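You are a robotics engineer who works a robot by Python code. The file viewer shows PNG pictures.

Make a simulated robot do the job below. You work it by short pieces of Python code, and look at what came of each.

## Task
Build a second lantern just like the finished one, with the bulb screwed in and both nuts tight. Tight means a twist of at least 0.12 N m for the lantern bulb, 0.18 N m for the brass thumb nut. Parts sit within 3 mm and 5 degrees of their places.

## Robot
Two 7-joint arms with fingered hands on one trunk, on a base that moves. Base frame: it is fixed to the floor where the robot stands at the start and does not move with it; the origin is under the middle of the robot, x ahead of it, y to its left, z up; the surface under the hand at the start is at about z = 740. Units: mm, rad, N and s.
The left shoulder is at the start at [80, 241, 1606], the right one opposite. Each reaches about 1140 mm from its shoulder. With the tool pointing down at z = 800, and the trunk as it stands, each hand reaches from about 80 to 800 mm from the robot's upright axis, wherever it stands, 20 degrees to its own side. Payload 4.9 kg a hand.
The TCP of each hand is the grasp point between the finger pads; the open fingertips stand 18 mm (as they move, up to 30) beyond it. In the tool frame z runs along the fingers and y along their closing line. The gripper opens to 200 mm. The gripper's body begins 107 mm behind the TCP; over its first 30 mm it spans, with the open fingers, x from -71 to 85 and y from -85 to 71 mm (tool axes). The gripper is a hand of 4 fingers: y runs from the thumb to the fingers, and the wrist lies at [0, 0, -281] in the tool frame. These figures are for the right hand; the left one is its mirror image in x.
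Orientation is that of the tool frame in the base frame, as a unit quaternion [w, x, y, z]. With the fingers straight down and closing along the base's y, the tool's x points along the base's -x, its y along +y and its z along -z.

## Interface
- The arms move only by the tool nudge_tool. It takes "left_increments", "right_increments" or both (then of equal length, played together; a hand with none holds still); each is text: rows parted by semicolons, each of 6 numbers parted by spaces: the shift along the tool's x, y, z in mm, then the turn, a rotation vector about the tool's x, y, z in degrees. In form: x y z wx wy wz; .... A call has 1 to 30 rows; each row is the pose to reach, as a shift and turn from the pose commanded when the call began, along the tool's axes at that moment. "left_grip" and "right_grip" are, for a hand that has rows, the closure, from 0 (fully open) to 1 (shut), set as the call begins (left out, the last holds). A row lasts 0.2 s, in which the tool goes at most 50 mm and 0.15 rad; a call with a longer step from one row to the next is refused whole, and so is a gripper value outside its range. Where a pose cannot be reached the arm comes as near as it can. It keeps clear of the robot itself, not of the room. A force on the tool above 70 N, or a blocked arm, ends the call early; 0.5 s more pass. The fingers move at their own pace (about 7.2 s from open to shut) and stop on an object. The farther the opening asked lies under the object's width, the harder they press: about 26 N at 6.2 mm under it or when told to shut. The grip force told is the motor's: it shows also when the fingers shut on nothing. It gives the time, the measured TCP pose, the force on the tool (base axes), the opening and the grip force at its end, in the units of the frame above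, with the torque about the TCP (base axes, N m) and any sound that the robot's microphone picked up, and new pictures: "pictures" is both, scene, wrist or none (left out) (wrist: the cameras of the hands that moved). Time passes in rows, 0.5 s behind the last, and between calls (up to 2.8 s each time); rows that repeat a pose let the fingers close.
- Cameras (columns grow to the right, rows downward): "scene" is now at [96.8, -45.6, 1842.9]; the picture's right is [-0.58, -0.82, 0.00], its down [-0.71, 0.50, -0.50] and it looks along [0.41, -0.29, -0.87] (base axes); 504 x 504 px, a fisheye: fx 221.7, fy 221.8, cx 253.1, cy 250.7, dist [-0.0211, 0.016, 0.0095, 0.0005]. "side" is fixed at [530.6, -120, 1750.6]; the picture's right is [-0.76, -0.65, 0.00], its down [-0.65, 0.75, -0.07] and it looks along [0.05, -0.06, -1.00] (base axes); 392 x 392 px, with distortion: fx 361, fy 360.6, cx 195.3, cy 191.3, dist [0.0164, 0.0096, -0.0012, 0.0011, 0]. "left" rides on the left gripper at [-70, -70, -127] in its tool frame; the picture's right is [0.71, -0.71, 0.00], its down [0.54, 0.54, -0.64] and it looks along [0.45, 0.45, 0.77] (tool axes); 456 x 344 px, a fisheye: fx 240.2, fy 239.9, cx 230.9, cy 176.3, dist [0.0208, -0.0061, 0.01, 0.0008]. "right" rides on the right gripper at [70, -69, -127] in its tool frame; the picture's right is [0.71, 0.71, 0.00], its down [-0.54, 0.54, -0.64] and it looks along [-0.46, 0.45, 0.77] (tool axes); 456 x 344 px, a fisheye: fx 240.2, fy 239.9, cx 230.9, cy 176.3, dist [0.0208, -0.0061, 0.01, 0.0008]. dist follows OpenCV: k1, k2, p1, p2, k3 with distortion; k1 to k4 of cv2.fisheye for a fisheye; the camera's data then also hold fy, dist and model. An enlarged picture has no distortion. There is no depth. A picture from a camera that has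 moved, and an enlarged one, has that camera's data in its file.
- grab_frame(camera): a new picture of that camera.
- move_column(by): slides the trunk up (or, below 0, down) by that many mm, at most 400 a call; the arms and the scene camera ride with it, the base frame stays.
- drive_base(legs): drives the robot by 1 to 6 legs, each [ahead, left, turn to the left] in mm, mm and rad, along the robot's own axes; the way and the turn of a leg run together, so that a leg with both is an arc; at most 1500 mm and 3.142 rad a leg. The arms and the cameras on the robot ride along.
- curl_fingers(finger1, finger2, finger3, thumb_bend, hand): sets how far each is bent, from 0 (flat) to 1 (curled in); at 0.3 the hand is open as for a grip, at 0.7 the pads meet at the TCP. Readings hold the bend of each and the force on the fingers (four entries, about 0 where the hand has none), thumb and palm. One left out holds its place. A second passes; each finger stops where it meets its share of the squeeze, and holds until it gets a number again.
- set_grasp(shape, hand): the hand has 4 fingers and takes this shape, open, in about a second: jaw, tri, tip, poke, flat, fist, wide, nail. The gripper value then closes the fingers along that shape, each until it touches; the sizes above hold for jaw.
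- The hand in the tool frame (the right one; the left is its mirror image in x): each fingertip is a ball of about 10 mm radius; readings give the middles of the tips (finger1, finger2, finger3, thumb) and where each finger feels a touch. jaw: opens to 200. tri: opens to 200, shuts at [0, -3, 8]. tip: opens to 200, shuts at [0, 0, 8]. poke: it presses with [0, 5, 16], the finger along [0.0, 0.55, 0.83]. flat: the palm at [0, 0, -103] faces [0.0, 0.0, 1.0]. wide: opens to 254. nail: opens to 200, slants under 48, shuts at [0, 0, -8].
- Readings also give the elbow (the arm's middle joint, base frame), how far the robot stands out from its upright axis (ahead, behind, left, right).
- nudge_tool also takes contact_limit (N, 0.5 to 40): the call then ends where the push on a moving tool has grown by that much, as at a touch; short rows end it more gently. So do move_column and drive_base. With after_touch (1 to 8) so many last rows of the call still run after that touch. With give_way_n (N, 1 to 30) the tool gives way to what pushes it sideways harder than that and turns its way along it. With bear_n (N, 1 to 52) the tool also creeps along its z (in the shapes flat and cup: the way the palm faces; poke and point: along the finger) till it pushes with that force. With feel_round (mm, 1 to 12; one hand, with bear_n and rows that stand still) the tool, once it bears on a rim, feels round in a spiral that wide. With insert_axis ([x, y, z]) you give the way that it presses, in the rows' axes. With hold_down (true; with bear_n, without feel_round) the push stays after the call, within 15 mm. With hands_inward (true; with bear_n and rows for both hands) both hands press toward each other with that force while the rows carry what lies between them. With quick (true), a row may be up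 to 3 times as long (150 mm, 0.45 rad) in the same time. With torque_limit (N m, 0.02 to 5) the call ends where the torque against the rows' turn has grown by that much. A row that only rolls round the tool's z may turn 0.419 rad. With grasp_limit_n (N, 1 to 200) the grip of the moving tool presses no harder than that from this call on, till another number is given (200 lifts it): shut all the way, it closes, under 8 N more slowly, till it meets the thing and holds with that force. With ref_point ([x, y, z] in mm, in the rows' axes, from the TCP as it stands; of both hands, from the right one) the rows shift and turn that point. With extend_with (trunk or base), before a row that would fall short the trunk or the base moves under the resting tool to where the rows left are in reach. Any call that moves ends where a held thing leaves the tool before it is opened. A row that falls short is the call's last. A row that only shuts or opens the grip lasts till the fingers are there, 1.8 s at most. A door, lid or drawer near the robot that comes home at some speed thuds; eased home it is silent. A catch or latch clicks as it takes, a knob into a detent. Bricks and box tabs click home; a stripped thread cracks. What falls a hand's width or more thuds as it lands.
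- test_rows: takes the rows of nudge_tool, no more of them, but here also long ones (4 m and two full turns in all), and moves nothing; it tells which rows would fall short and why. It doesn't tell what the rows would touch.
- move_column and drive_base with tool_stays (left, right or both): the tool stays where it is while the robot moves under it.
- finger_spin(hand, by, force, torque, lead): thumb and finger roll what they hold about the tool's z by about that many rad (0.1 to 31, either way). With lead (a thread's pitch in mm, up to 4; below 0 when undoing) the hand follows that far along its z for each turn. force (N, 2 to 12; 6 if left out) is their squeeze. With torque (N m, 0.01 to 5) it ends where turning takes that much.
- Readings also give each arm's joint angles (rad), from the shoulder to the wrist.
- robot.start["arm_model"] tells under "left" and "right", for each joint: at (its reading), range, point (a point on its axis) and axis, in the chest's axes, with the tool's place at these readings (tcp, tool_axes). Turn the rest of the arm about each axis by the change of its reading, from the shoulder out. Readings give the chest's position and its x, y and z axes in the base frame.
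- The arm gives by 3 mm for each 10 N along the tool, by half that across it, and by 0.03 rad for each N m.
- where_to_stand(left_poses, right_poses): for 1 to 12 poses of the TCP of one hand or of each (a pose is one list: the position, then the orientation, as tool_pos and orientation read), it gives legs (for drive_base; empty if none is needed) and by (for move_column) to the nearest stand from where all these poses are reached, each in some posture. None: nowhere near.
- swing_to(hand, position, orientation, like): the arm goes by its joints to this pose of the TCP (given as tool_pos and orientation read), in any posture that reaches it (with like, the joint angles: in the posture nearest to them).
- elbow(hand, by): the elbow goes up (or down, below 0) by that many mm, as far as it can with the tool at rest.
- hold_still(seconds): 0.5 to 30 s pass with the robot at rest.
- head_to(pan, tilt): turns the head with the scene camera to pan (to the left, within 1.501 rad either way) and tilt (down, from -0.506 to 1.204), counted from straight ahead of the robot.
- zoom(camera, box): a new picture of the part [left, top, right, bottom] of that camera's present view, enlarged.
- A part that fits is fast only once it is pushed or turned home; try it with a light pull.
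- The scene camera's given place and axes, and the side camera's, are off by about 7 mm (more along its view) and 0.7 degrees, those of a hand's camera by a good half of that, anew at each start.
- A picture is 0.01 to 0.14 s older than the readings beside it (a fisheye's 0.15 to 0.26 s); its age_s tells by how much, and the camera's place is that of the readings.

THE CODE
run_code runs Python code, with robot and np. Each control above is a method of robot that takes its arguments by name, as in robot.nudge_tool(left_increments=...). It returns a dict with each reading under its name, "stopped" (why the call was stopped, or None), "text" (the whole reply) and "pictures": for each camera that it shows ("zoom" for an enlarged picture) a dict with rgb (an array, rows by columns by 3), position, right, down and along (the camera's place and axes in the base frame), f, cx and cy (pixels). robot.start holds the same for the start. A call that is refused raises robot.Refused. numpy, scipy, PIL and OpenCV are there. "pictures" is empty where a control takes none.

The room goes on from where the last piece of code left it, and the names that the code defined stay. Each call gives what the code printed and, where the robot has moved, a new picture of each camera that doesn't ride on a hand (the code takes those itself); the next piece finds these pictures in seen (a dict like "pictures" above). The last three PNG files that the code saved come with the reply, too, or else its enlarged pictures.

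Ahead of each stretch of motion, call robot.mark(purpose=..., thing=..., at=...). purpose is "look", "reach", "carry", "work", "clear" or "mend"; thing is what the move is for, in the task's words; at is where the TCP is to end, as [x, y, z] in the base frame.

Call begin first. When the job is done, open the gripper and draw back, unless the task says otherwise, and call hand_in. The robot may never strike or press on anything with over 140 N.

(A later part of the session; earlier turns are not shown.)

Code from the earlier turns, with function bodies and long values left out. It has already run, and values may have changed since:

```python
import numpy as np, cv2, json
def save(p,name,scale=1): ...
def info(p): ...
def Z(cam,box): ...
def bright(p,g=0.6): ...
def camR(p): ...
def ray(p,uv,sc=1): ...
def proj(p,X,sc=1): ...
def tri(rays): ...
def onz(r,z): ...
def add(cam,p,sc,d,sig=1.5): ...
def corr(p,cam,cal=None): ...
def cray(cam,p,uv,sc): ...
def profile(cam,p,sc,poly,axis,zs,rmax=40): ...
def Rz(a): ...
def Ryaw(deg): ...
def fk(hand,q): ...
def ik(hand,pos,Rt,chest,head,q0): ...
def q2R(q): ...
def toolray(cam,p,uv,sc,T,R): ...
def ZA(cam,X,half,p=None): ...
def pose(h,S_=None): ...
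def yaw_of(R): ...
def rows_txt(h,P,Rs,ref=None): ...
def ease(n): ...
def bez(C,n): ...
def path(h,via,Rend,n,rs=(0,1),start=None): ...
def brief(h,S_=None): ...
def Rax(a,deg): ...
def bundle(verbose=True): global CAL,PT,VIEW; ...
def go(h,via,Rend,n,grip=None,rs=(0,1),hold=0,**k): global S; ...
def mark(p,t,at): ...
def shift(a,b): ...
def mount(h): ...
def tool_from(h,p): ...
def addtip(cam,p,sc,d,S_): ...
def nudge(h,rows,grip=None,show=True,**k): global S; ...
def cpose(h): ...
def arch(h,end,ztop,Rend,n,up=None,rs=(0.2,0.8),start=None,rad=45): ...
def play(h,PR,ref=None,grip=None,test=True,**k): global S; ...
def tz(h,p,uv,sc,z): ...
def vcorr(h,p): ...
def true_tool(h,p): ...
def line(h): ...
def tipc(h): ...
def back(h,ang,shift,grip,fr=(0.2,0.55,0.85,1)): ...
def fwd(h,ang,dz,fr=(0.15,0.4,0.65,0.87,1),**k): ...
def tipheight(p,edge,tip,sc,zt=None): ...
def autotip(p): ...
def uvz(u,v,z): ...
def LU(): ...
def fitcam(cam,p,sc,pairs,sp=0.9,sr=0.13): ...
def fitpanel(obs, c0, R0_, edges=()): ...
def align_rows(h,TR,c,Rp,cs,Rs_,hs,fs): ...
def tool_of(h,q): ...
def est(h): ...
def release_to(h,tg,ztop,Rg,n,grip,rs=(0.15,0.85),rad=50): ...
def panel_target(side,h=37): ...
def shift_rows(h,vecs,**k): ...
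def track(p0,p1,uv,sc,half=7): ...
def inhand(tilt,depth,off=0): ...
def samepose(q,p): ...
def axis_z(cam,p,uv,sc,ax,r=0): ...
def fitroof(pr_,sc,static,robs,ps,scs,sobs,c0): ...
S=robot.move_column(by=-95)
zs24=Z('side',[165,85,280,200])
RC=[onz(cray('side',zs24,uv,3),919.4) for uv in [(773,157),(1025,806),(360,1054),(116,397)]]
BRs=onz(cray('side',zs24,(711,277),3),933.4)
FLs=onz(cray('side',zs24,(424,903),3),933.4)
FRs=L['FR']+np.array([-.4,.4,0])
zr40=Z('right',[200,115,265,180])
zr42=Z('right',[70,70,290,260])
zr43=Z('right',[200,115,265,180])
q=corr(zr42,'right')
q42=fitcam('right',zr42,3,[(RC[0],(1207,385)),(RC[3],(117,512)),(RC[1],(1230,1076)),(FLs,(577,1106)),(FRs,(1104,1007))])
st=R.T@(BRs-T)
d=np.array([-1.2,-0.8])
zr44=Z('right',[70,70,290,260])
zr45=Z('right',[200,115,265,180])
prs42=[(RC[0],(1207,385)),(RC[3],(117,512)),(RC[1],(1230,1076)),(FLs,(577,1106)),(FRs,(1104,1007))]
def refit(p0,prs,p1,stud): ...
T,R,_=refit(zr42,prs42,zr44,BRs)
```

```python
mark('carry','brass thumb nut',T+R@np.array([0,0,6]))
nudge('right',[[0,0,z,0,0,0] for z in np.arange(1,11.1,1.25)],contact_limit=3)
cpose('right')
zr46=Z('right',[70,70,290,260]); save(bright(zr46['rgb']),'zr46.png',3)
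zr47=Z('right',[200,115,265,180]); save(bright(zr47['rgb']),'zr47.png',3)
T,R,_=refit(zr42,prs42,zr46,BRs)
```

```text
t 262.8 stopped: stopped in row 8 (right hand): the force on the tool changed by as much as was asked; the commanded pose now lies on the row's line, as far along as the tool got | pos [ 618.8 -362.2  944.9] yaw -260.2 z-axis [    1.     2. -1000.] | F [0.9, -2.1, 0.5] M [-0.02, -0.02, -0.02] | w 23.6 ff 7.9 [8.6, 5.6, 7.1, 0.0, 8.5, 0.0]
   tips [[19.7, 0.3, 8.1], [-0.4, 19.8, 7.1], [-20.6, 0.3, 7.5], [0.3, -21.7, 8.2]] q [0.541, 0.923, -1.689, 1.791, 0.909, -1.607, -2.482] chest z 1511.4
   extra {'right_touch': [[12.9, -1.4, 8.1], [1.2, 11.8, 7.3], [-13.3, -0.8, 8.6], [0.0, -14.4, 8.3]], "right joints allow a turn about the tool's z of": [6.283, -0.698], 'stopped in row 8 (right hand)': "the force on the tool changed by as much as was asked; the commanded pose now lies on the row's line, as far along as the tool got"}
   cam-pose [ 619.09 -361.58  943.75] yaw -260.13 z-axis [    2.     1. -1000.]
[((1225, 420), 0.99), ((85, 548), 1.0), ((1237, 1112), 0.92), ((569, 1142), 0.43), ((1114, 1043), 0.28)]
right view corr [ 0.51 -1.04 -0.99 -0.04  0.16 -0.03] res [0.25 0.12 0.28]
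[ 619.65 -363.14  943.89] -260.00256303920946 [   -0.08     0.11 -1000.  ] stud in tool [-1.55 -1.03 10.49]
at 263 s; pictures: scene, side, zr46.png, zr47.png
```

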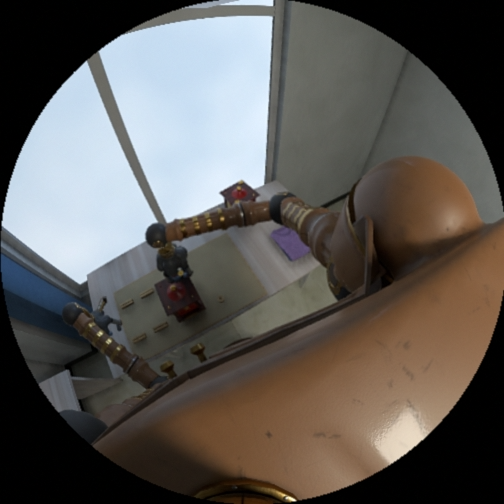

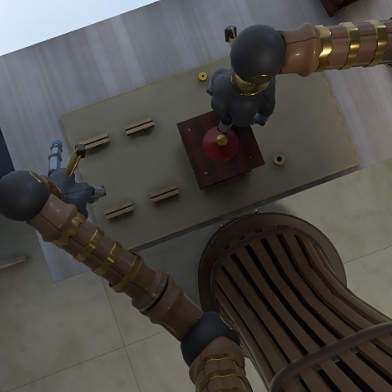

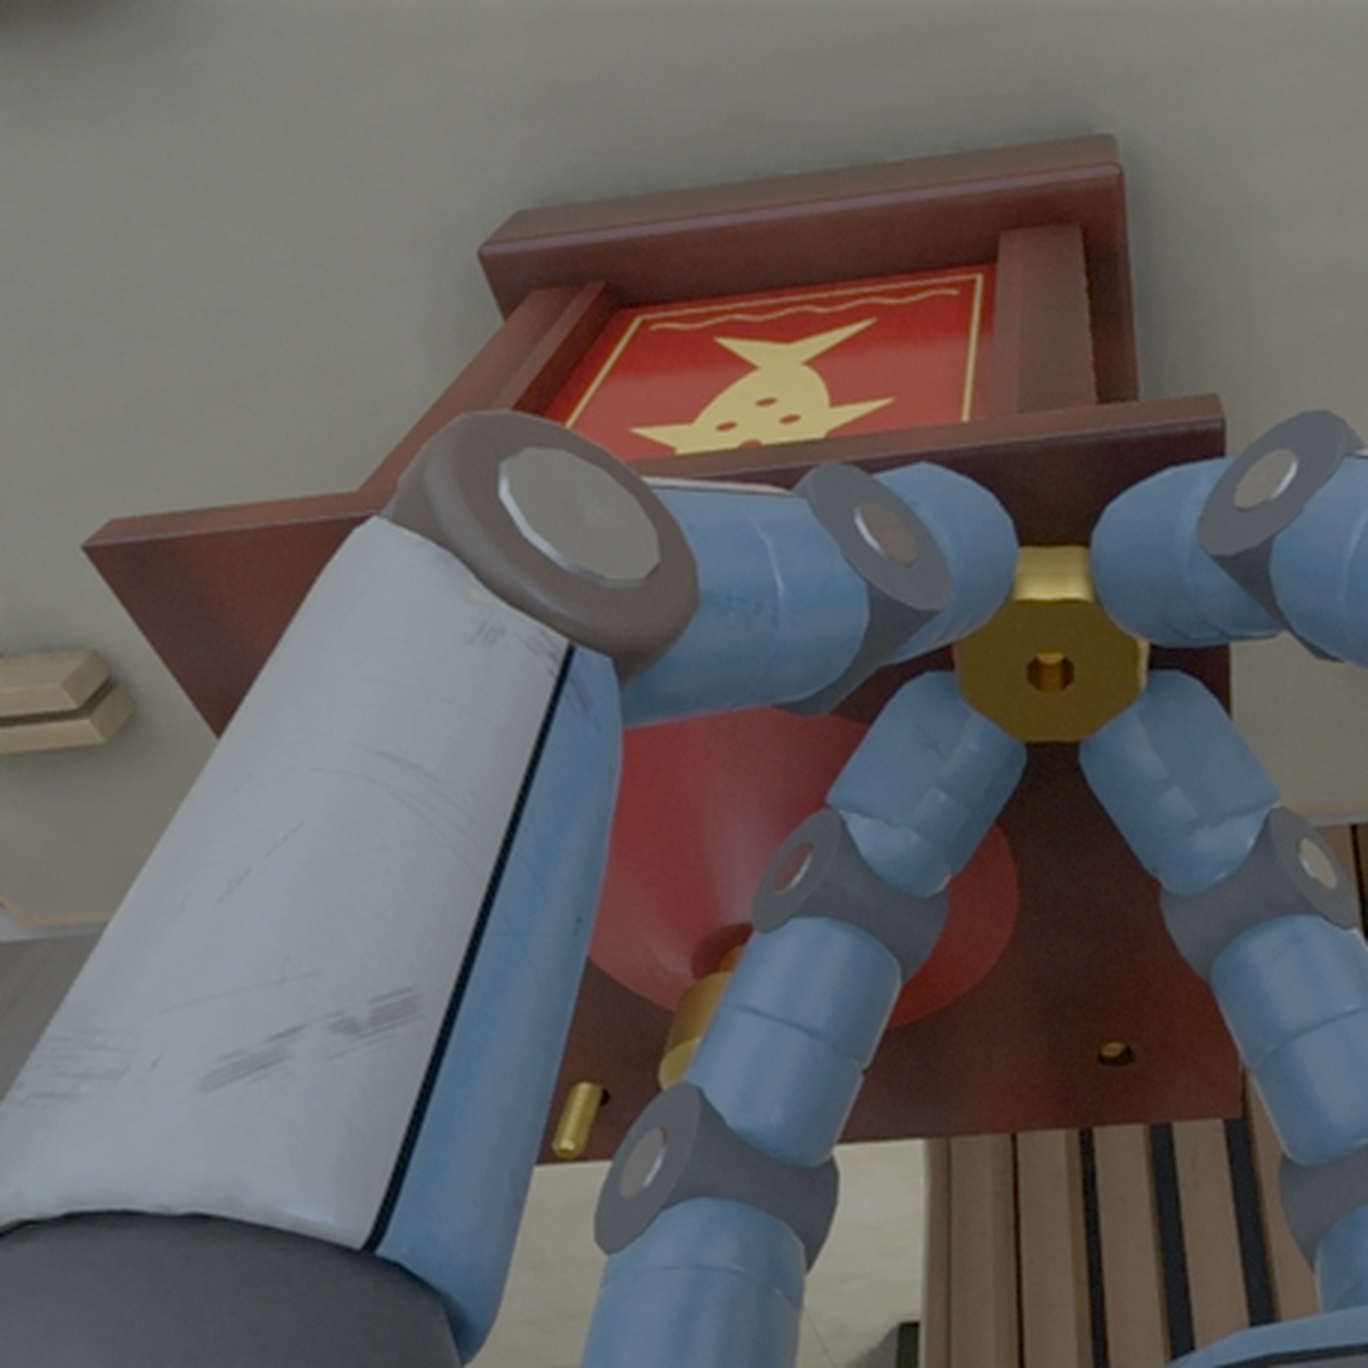

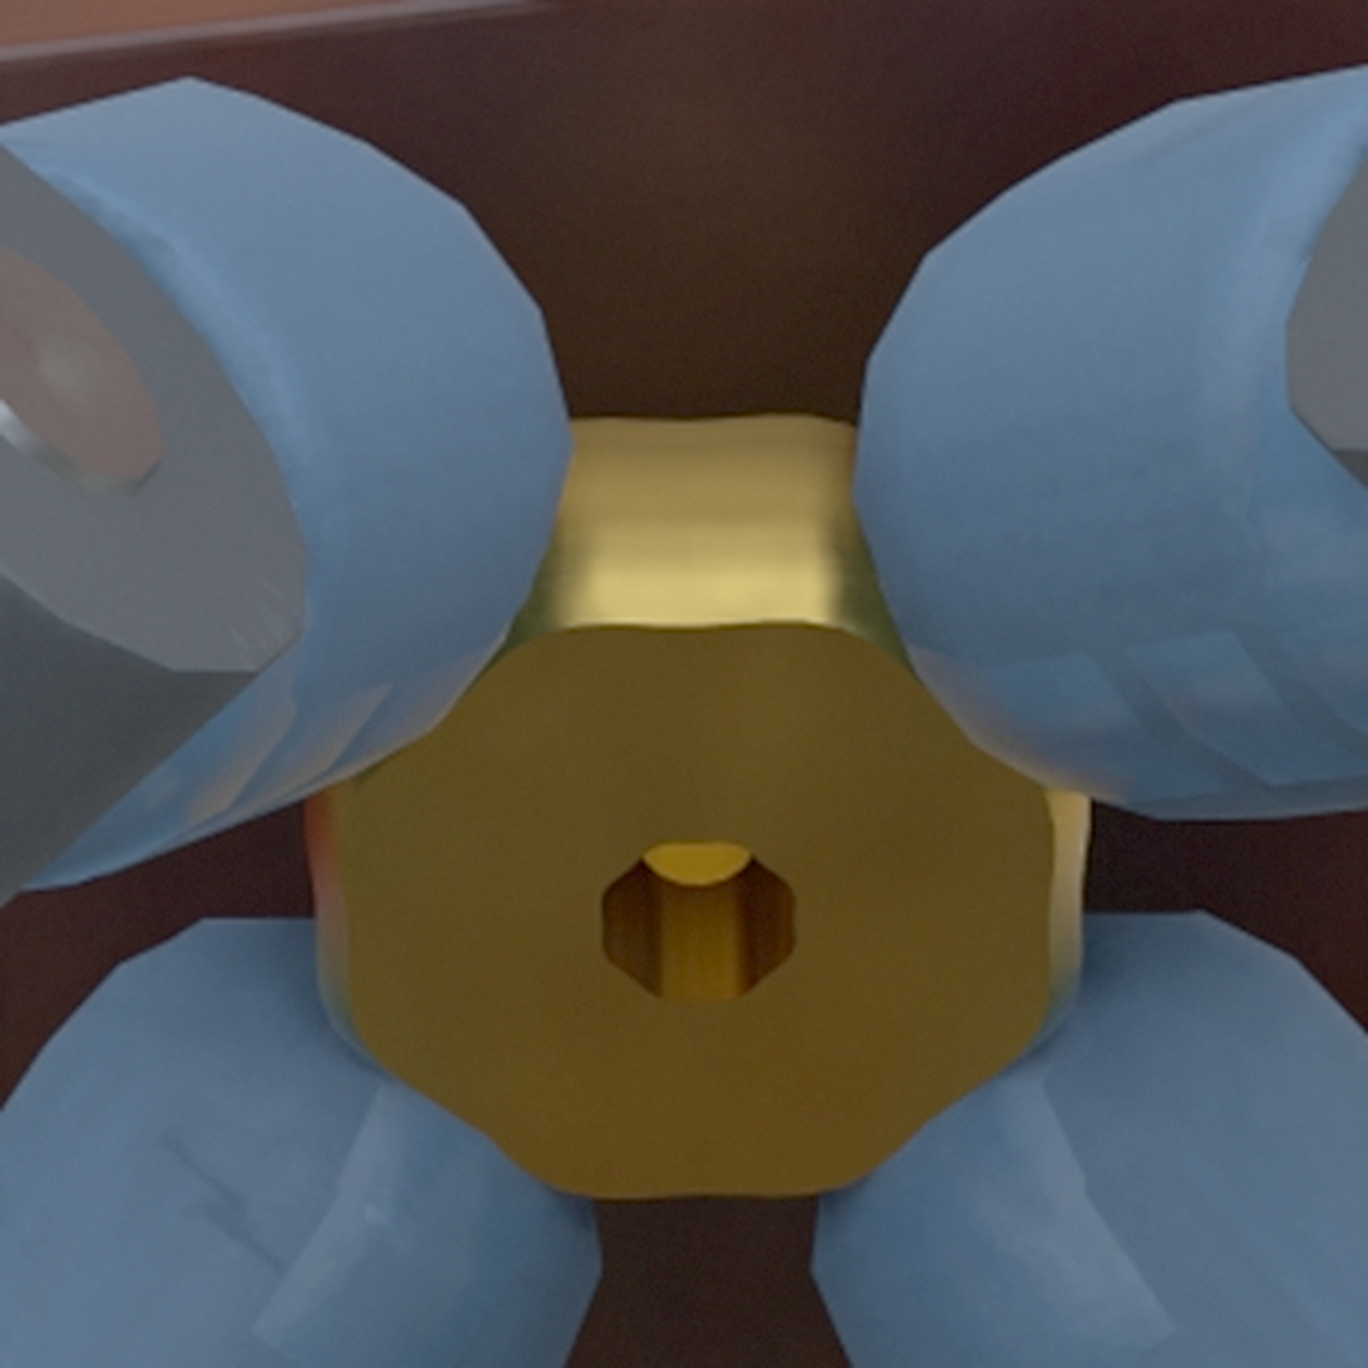

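```python
def prof(total,vmax=22.5):
    for n in range(2,31):
        w=np.minimum(1,np.minimum((np.arange(n)+0.8)/2.2,(n-np.arange(n)-0.2)/2.2)); s=w/w.sum()*abs(total)
        if s.max()<=vmax: return np.cumsum(w)/w.sum()
NC=[-0.4,-1.3,0]
mark('work','brass thumb nut',T+R@np.array([0,0,1]))
nudge('right',[[0,0,0,0,0,300*f] for f in prof(300)],bear_n=3,torque_limit=0.15,ref_point=NC)
cpose('right')
pr48=robot.grab_frame(camera='right')['pictures']['right']; save(bright(pr48['rgb']),'pr48.png',3)
zr49=Z('right',[200,115,265,180]); save(bright(zr49['rgb']),'zr49.png',3)
```

```text
t 267.7 stopped: None | pos [ 621.  -361.8  944.6] yaw -200.5 z-axis [    1.    -4. -1000.] | F [-0.4, -1.5, 3.0] M [-0.06, 0.05, 0.03] | w 24.1 ff 7.7 [7.4, 8.1, 6.3, 0.1, 5.9, 0.0]
   tips [[18.9, 0.4, 6.7], [0.8, 19.9, 6.7], [-19.9, -0.7, 7.1], [0.5, -19.9, 7.0]] q [-0.019, 0.265, -0.536, 1.782, 0.141, -2.002, 2.08] chest z 1511.1
   extra {'right_touch': [[12.0, -0.6, 7.0], [2.7, 13.3, 6.9], [-12.2, -0.5, 7.2], [-1.3, -12.0, 6.7]], "right joints allow a turn about the tool's z of": [1.047, -5.934]}
   cam-pose [ 621.28 -360.81  942.91] yaw -200.32 z-axis [    3.    -5. -1000.]
at 268 s; pictures: scene, side, pr48.png, zr49.png
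```

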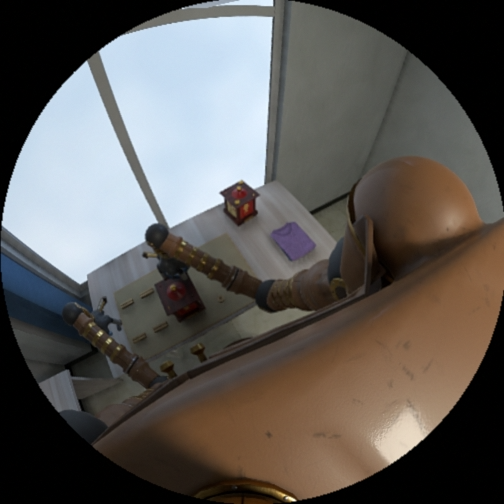

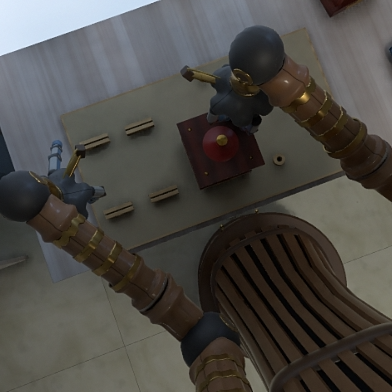

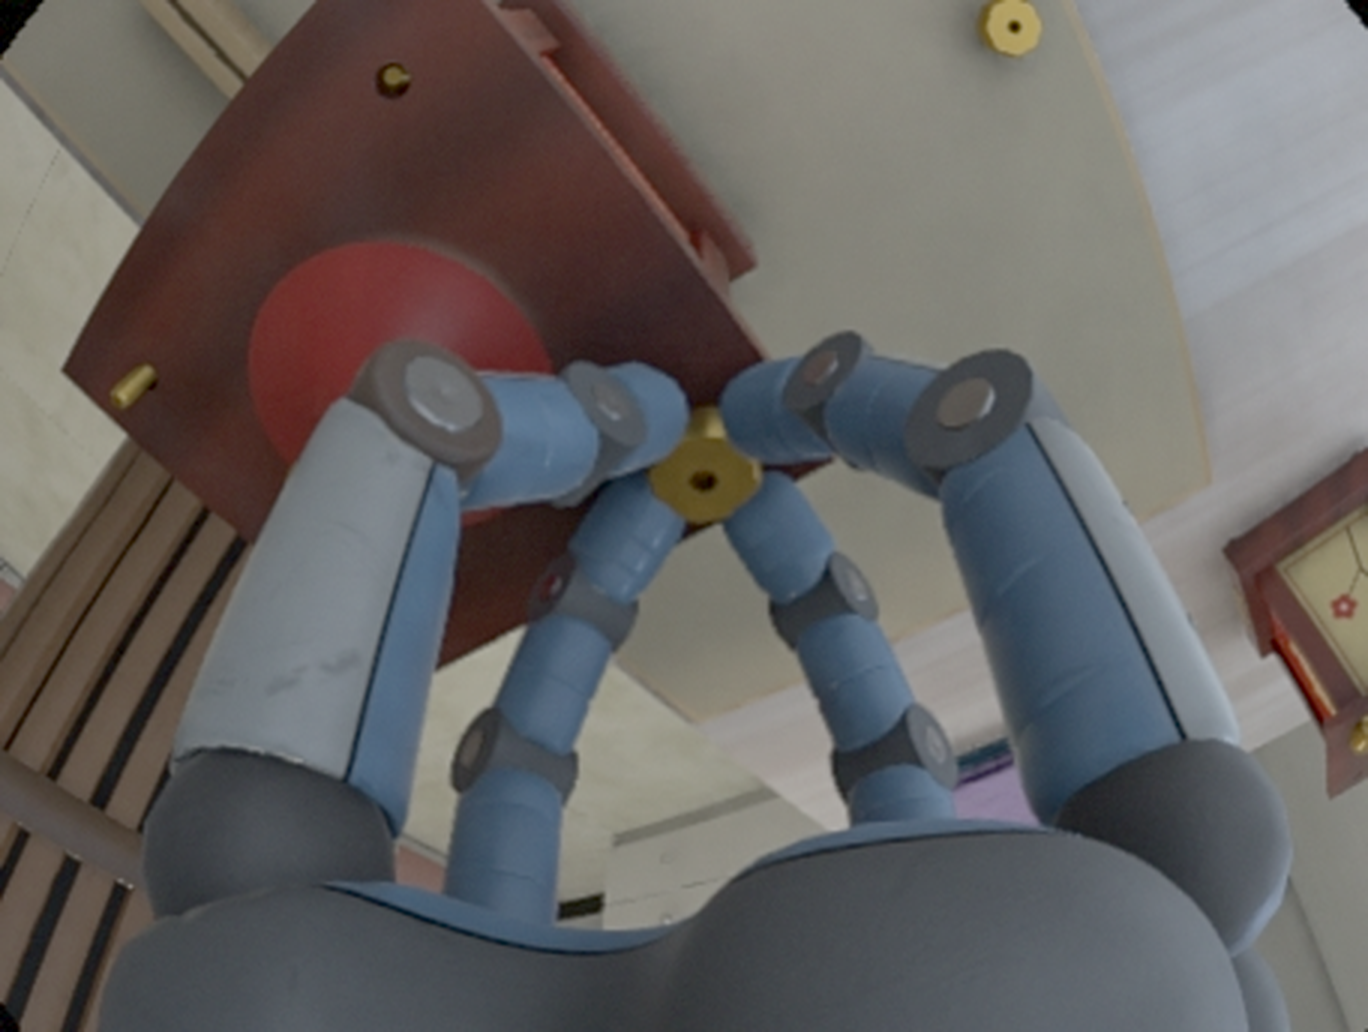

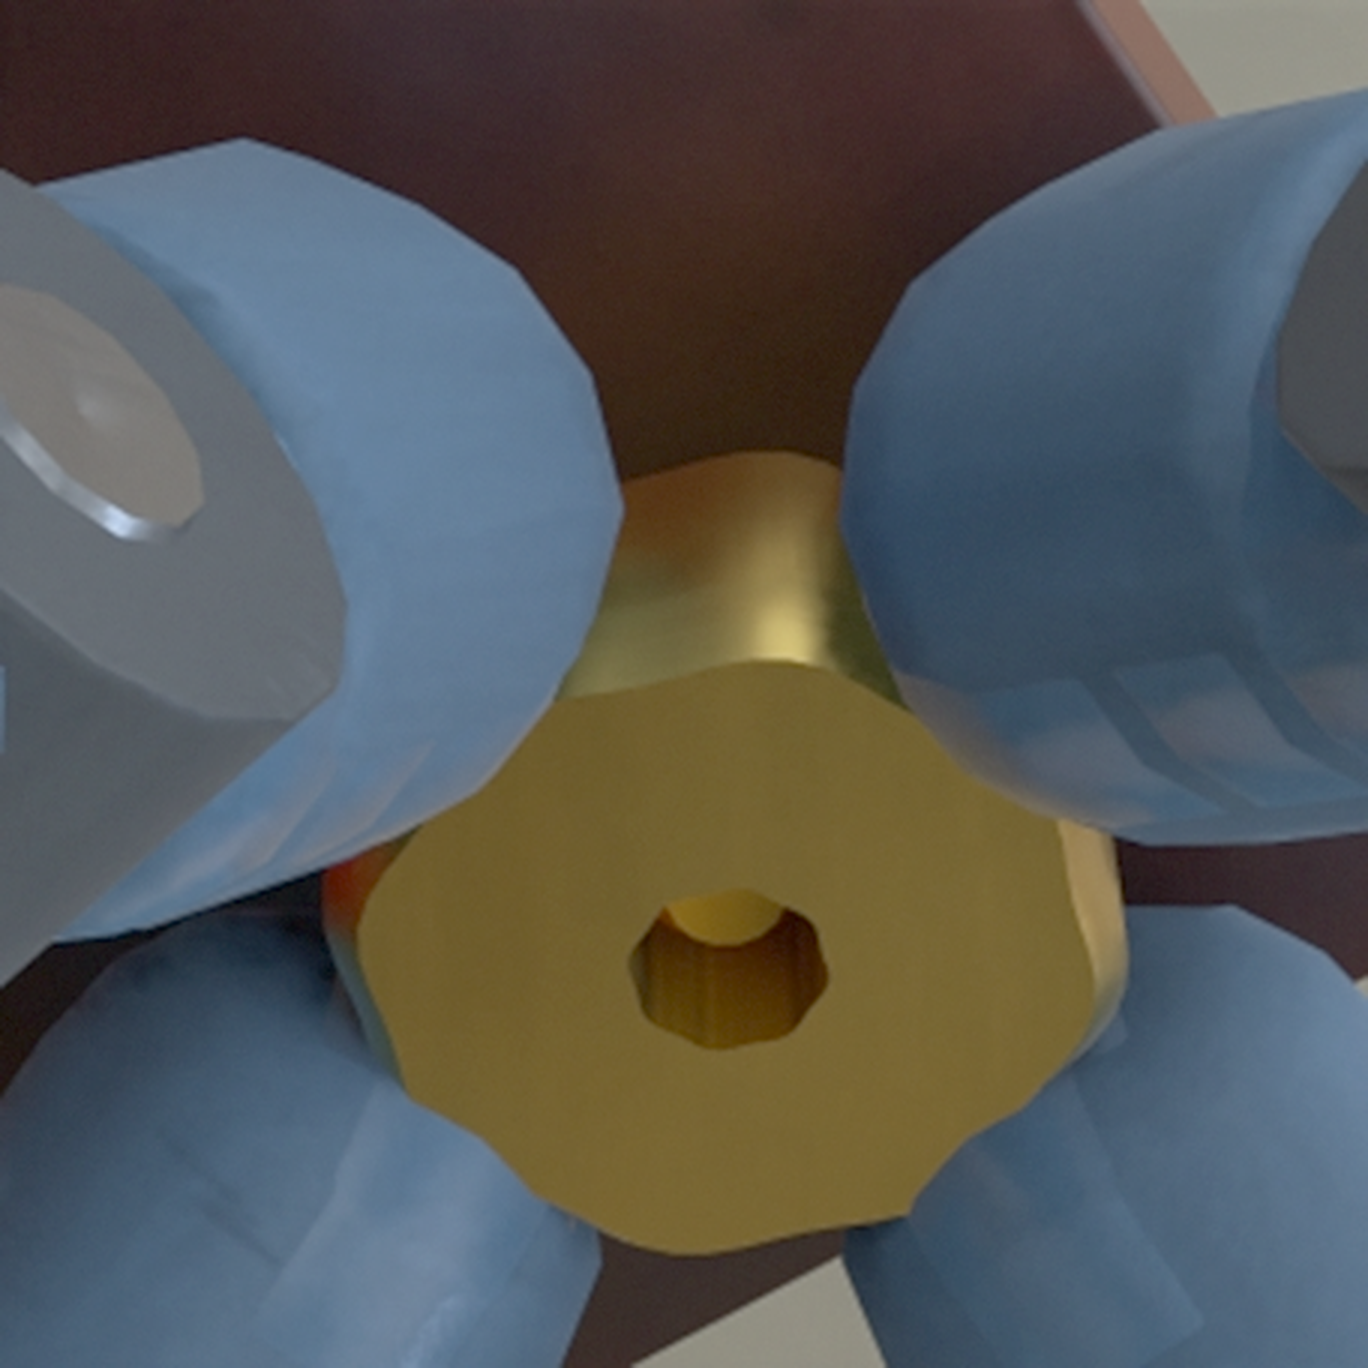

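```python
def studdepth(p,hole,edge,zt,rs=1.97):
    c=tz('right',p,hole,3,zt); u=np.array([-1,1])/2**.5
    zs=np.linspace(zt-2,zt+12,141); e=[(tz('right',p,edge,3,z)[:2]-c[:2])@u-rs for z in zs]
    z=zs[np.argmin(np.abs(e))]; print('centre',c,'stud top under nut top %.1f'%(z-zt)); return z-zt
a=tz('right',zr40,(610,330),3,44.3); b=tz('right',zr40,(711,330),3,44.3); print('flat dia',np.linalg.norm(a-b))
studdepth(zr47,(698,920),(697,885),4.2,np.linalg.norm(a-b)/2)
studdepth(zr49,(729,968),(724,946),3.3,np.linalg.norm(a-b)/2)
zs25=Z('side',[165,85,280,200]); save(bright(zs25['rgb']),'zs25.png',3)
for uv in [(424,903),(1025,806),(360,1054),(116,397)]: print(uv,track(zs24,zs25,uv,3))
def nutang(p,corner,hole,zt):
    d=tz('right',p,corner,3,zt)-tz('right',p,hole,3,zt); return np.degrees(np.arctan2(d[1],d[0])),np.linalg.norm(d)
for c in [(785,660),(690,1254),(358,935),(1095,1000)]: a_,r_=nutang(zr49,c,(729,968),3.3); print((a_-22.5+22.5)%45-22.5,r_)
```

```text
flat dia 3.9847502407524638
centre [-0.44 -1.59  4.2 ] stud top under nut top 4.7
centre [-0.65  0.06  3.3 ] stud top under nut top 3.9
(424, 903) ((424, 903), 0.98)
(1025, 806) ((1025, 806), 0.99)
(360, 1054) ((360, 1054), 0.98)
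(116, 397) ((116, 397), 0.99)
-14.625527132198933 12.231884001442896
-16.68978623735285 12.470414051639226
-15.878055256587402 12.345432499739267
-15.984693614152626 12.315995145038183
at 268 s; pictures: zs25.png
```

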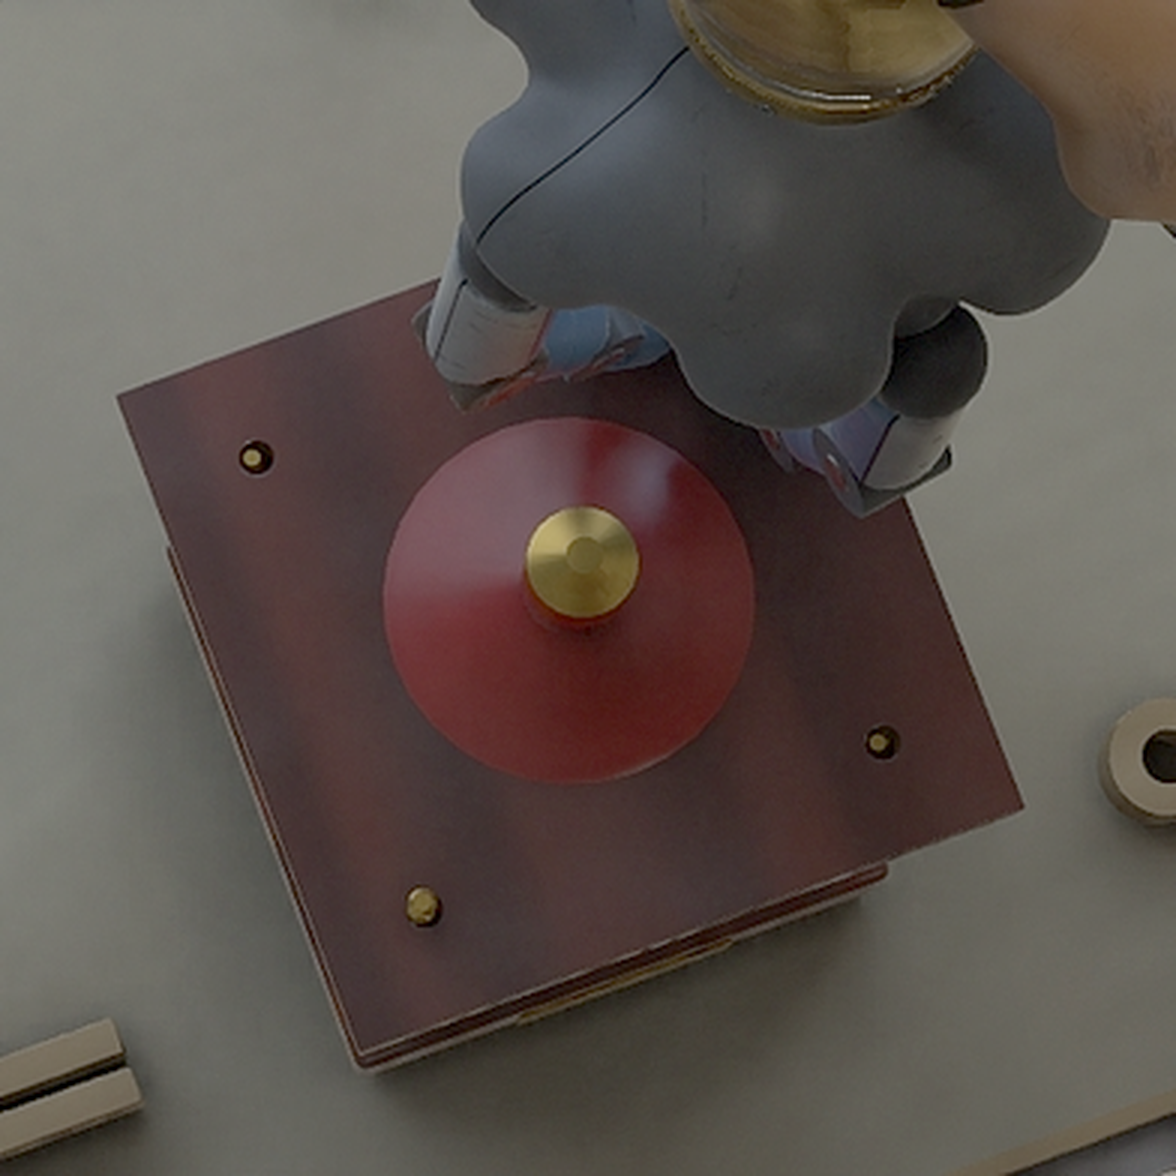

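```python
def nback(ang,shift,grip=0.835,lift=6):
    fr=prof(ang); n=len(fr); lf=np.minimum(1,np.minimum((np.arange(n)+1)/2.,(n-1-np.arange(n))/3.))
    nudge('right',[[0]*6]+[[shift[0]*f,shift[1]*f,shift[2]*f-lift*l,0,0,-ang*f] for f,l in zip(fr,lf)],grip=grip,show=False); line('right'); print('   q',S['right_joint angles'])
def nfwd(ang,shift,tl=0.12,vmax=22.5,**k):
    nudge('right',[[0]*6]+[[*(np.array(shift)*f),0,0,ang*f] for f in prof(ang,vmax)],grip=1,show=False,torque_limit=tl,**k); line('right'); print('   q',S['right_joint angles'])
mark('work','brass thumb nut',[620.4,-361.4,943])
nback(286,[-0.4,-1.3,-0.8])
cpose('right')
zr50=Z('right',[190,105,275,190]); save(bright(zr50['rgb']),'zr50.png',3)
```

```text
Traceback (most recent call last):
  File "code87", line 7, in <module>
    nback(286,[-0.4,-1.3,-0.8])
    ~~~~~^^^^^^^^^^^^^^^^^^^^^^
  File "code87", line 3, in nback
    nudge('right',[[0]*6]+[[shift[0]*f,shift[1]*f,shift[2]*f-lift*l,0,0,-ang*f] for f,l in zip(fr,lf)],grip=grip,show=False); line('right'); print('   q',S['right_joint angles'])
    ~~~~~^^^^^^^^^^^^^^^^^^^^^^^^^^^^^^^^^^^^^^^^^^^^^^^^^^^^^^^^^^^^^^^^^^^^^^^^^^^^^^^^^^^^^^^^^^^^^^^^^^^^^^^^^^^^^^^^^^^
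  File "code21", line 5, in nudge
    S=robot.nudge_tool(**kw,**k)
Refused: row 3 steps farther than a row can; nothing moved
at 268 s; pictures: scene, side
```

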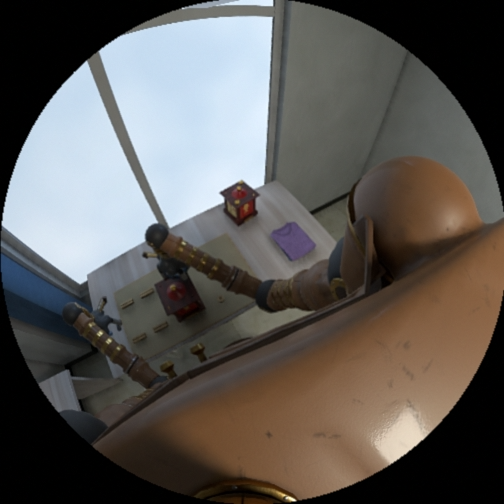

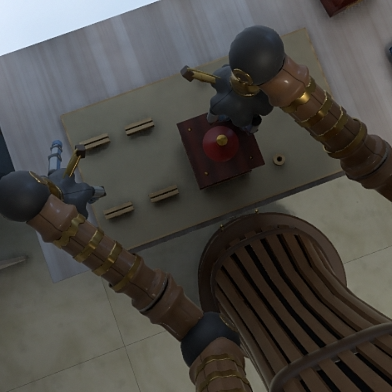

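```python
def nback(ang,shift,grip=0.835,lift=5.5):
    fr=prof(ang); n=len(fr); lf=np.ones(n); lf[0]=0.9; lf[-1]=0; lf[-2]=0.8; lf[-3]=0.9
    nudge('right',[[0]*6]+[[shift[0]*f,shift[1]*f,shift[2]*f-lift*l,0,0,-ang*f] for f,l in zip(fr,lf)],grip=grip,show=False); line('right'); print('   q',S['right_joint angles'])
print(np.round(np.diff(np.r_[0,prof(286)])*286,1))
nback(286,[-0.4,-1.3,-0.8])
cpose('right')
zr50=Z('right',[190,105,275,190]); save(bright(zr50['rgb']),'zr50.png',3)
```

```text
[ 7.8 17.5 21.4 21.4 21.4 21.4 21.4 21.4 21.4 21.4 21.4 21.4 21.4 17.5  7.8]
t 272.6 [ 620.3 -360.   942.7] yaw 86.0 F [-0.9, -1.1, 0.0] M [0.01, 0.02, 0.0] w 33.1 [0.1, 0.1, 0.1, 0.1, 0.0, 0.0] c [-0.2  0.2] None  []
   q [0.548, 0.784, -1.578, 1.787, 0.785, -1.712, -2.34]
   cam-pose [ 620.54 -360.59  941.04] yaw 86.14 z-axis [    8.    -1. -1000.]
at 273 s; pictures: scene, side, zr50.png
```

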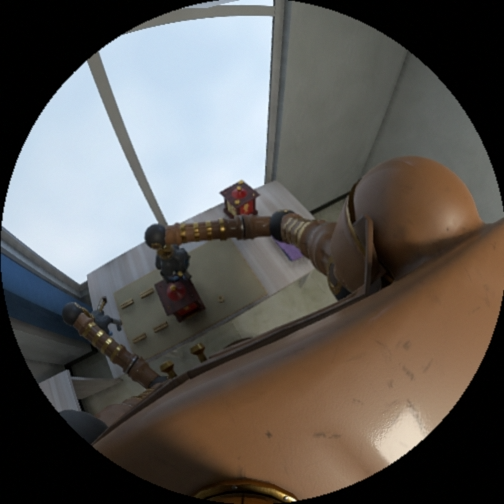

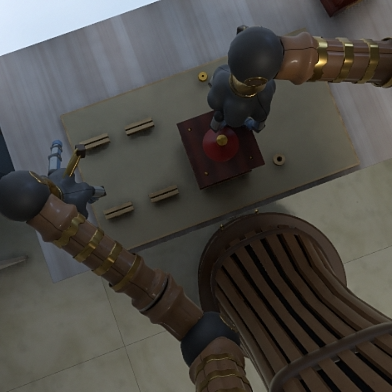

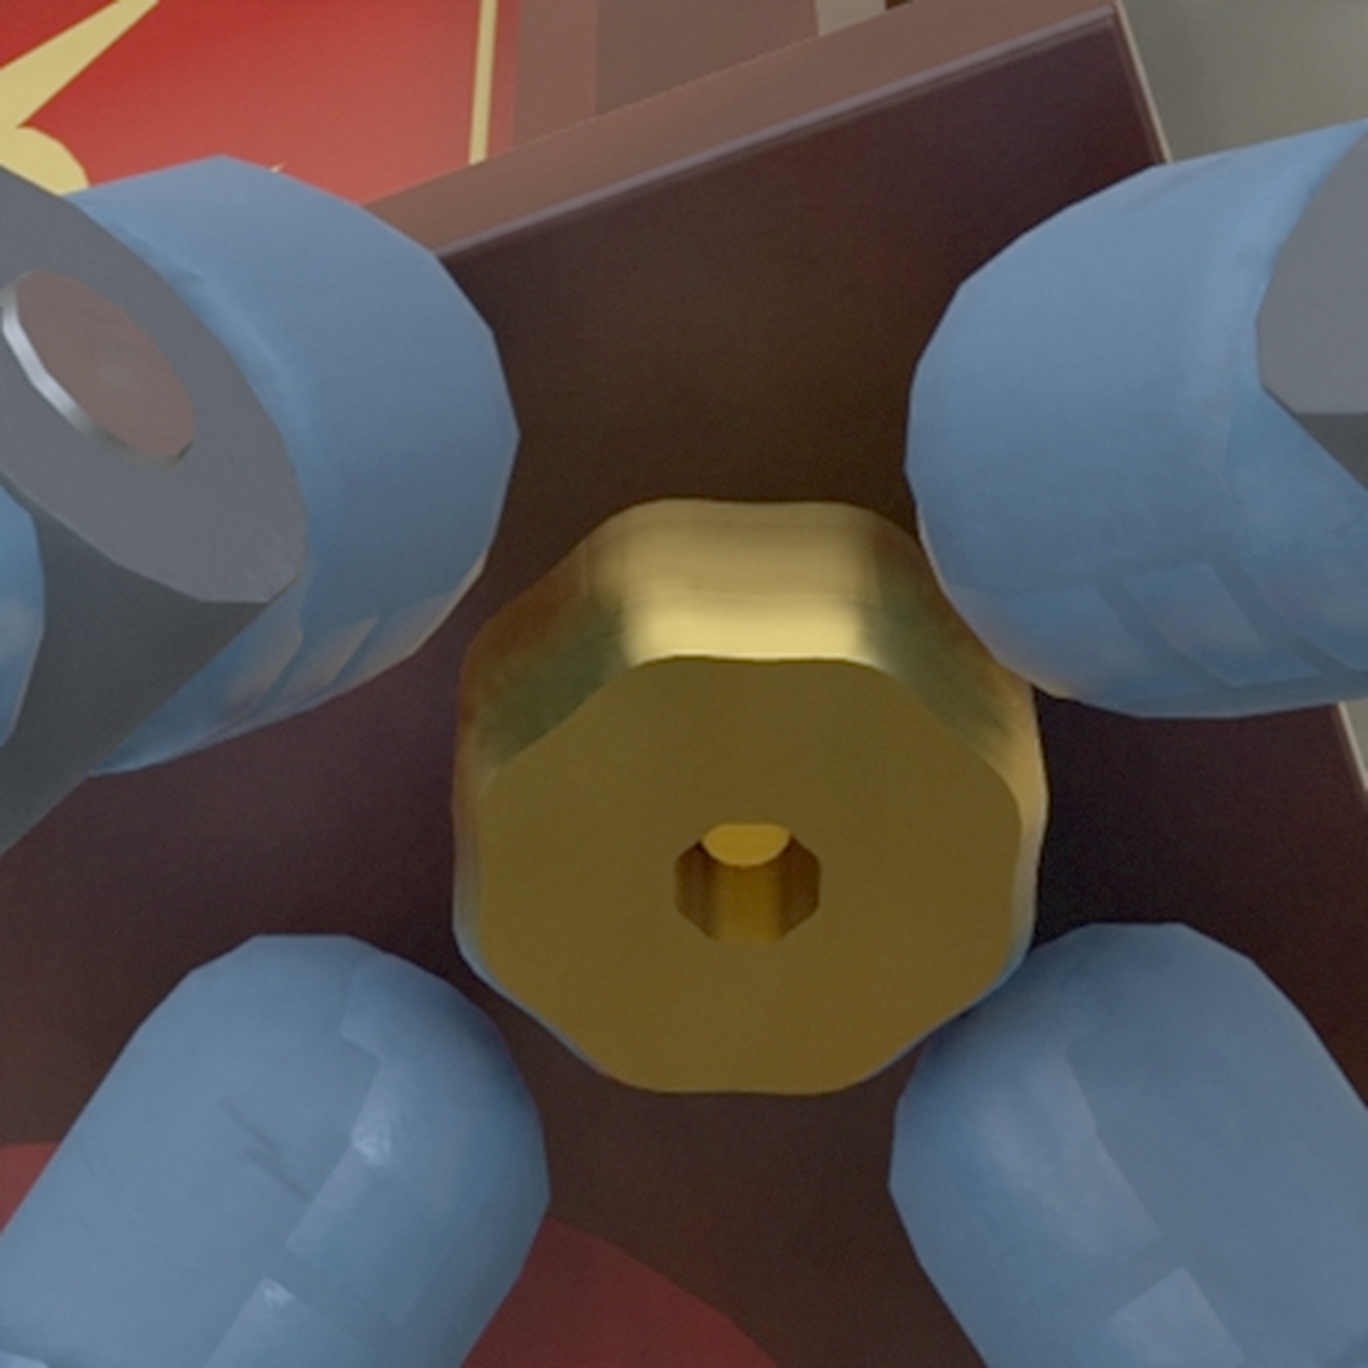

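```python
for z in (1,2,3,4,5): print(z,tz('right',zr50,(748,884),3,z), np.linalg.norm(tz('right',zr50,(482,872),3,z)-tz('right',zr50,(1017,876),3,z)), np.linalg.norm(tz('right',zr47,(347,905),3,z)-tz('right',zr47,(1049,895),3,z)))
studdepth(zr50,(748,884),(746,866),3.3)
zr51=Z('right',[70,70,290,260]); save(bright(zr51['rgb']),'zr51.png',3)
q=corr(zr51,'right')
for X in RC+[BRs,FLs,FRs]: print(np.round(X,1),np.round(proj(q,X,3)))
```

```text
1 [ 2.27 -1.07  1.  ] 22.93988286050619 22.654646576360467
2 [ 1.77 -0.52  2.  ] 23.117895013976277 22.830445312896504
3 [1.28 0.02 3.  ] 23.295907167446376 23.006244049432542
4 [0.78 0.57 4.  ] 23.473919320916462 23.182042785968573
5 [0.28 1.11 5.  ] 23.65193147438654 23.35784152250461
centre [1.13 0.19 3.3 ] stud top under nut top 4.0
[ 629.6 -396.2  919.4] [1194.  387.]
[ 489.2 -320.1  919.4] [1407. 1088.]
[ 565.2 -179.   919.4] [ 724. 1230.]
[ 705.6 -255.3  919.4] [209. 733.]
[ 620.4 -361.4  933.4] [1067.  659.]
[ 576.  -212.5  933.4] [ 751. 1212.]
[ 523.6 -309.4  918.1] [1254. 1039.]
at 273 s; pictures: zr51.png
```

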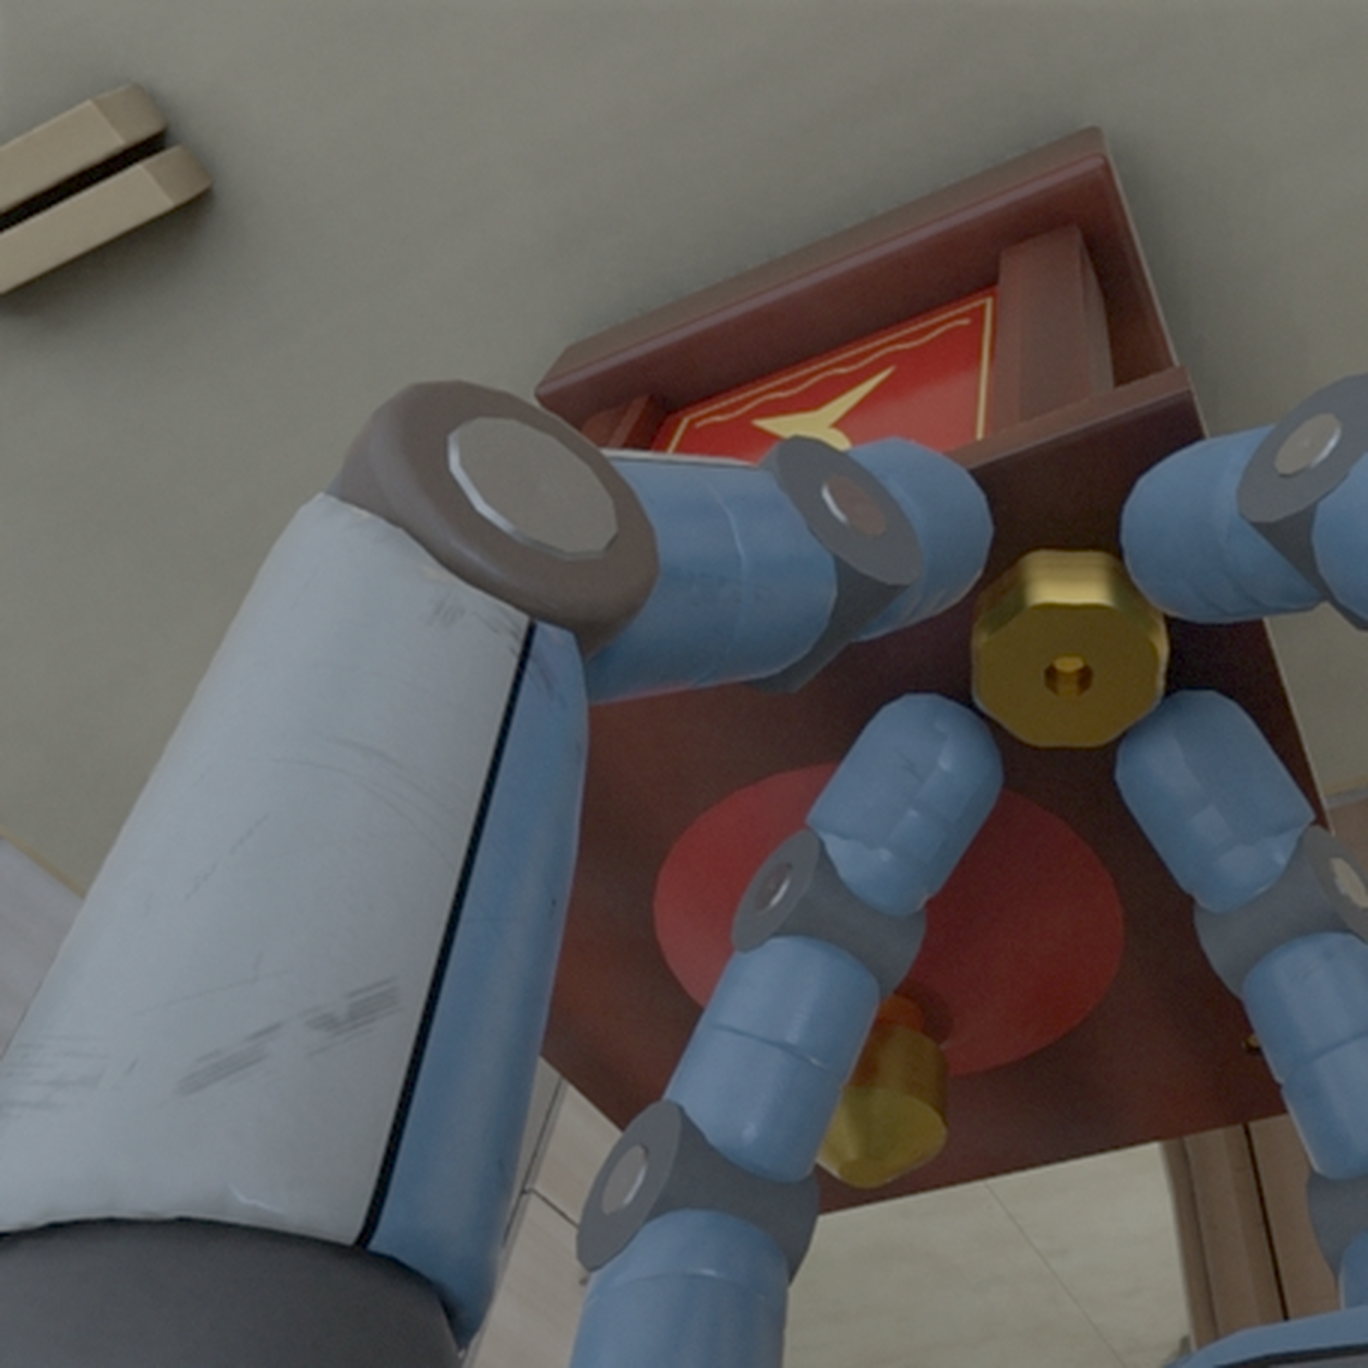

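```python
def nfwd(ang,pre=None,lead=1.0,tl=0.12,vmax=22.5,**k):
    p=np.zeros(3) if pre is None else np.array(pre,float)
    rows=([[0]*6] if pre is None else [[*p,0,0,0]]*3)+[[p[0],p[1],p[2]+lead*ang/360*f,0,0,ang*f] for f in prof(ang,vmax)]
    nudge('right',rows,grip=1,show=False,torque_limit=tl,**k); line('right'); print('   q',S['right_joint angles'])
nfwd(270,[1.2,0.3,-1])
cpose('right')
zr52=Z('right',[190,105,275,190]); save(bright(zr52['rgb']),'zr52.png',3)
```

```text
t 276.3 [ 618.9 -362.2  943.2] yaw -184.4 F [2.3, -1.9, -0.3] M [0.0, 0.01, 0.01] w 22.5 [6.7, 7.4, 6.7, 0.0, 6.4, 0.1] c [0.2 1.1] None  []
   q [0.01, 0.262, -0.565, 1.789, 0.154, -1.998, 1.808]
   cam-pose [ 619.52 -360.84  942.02] yaw -184.33 z-axis [    4.     1. -1000.]
at 276 s; pictures: scene, side, zr52.png
```

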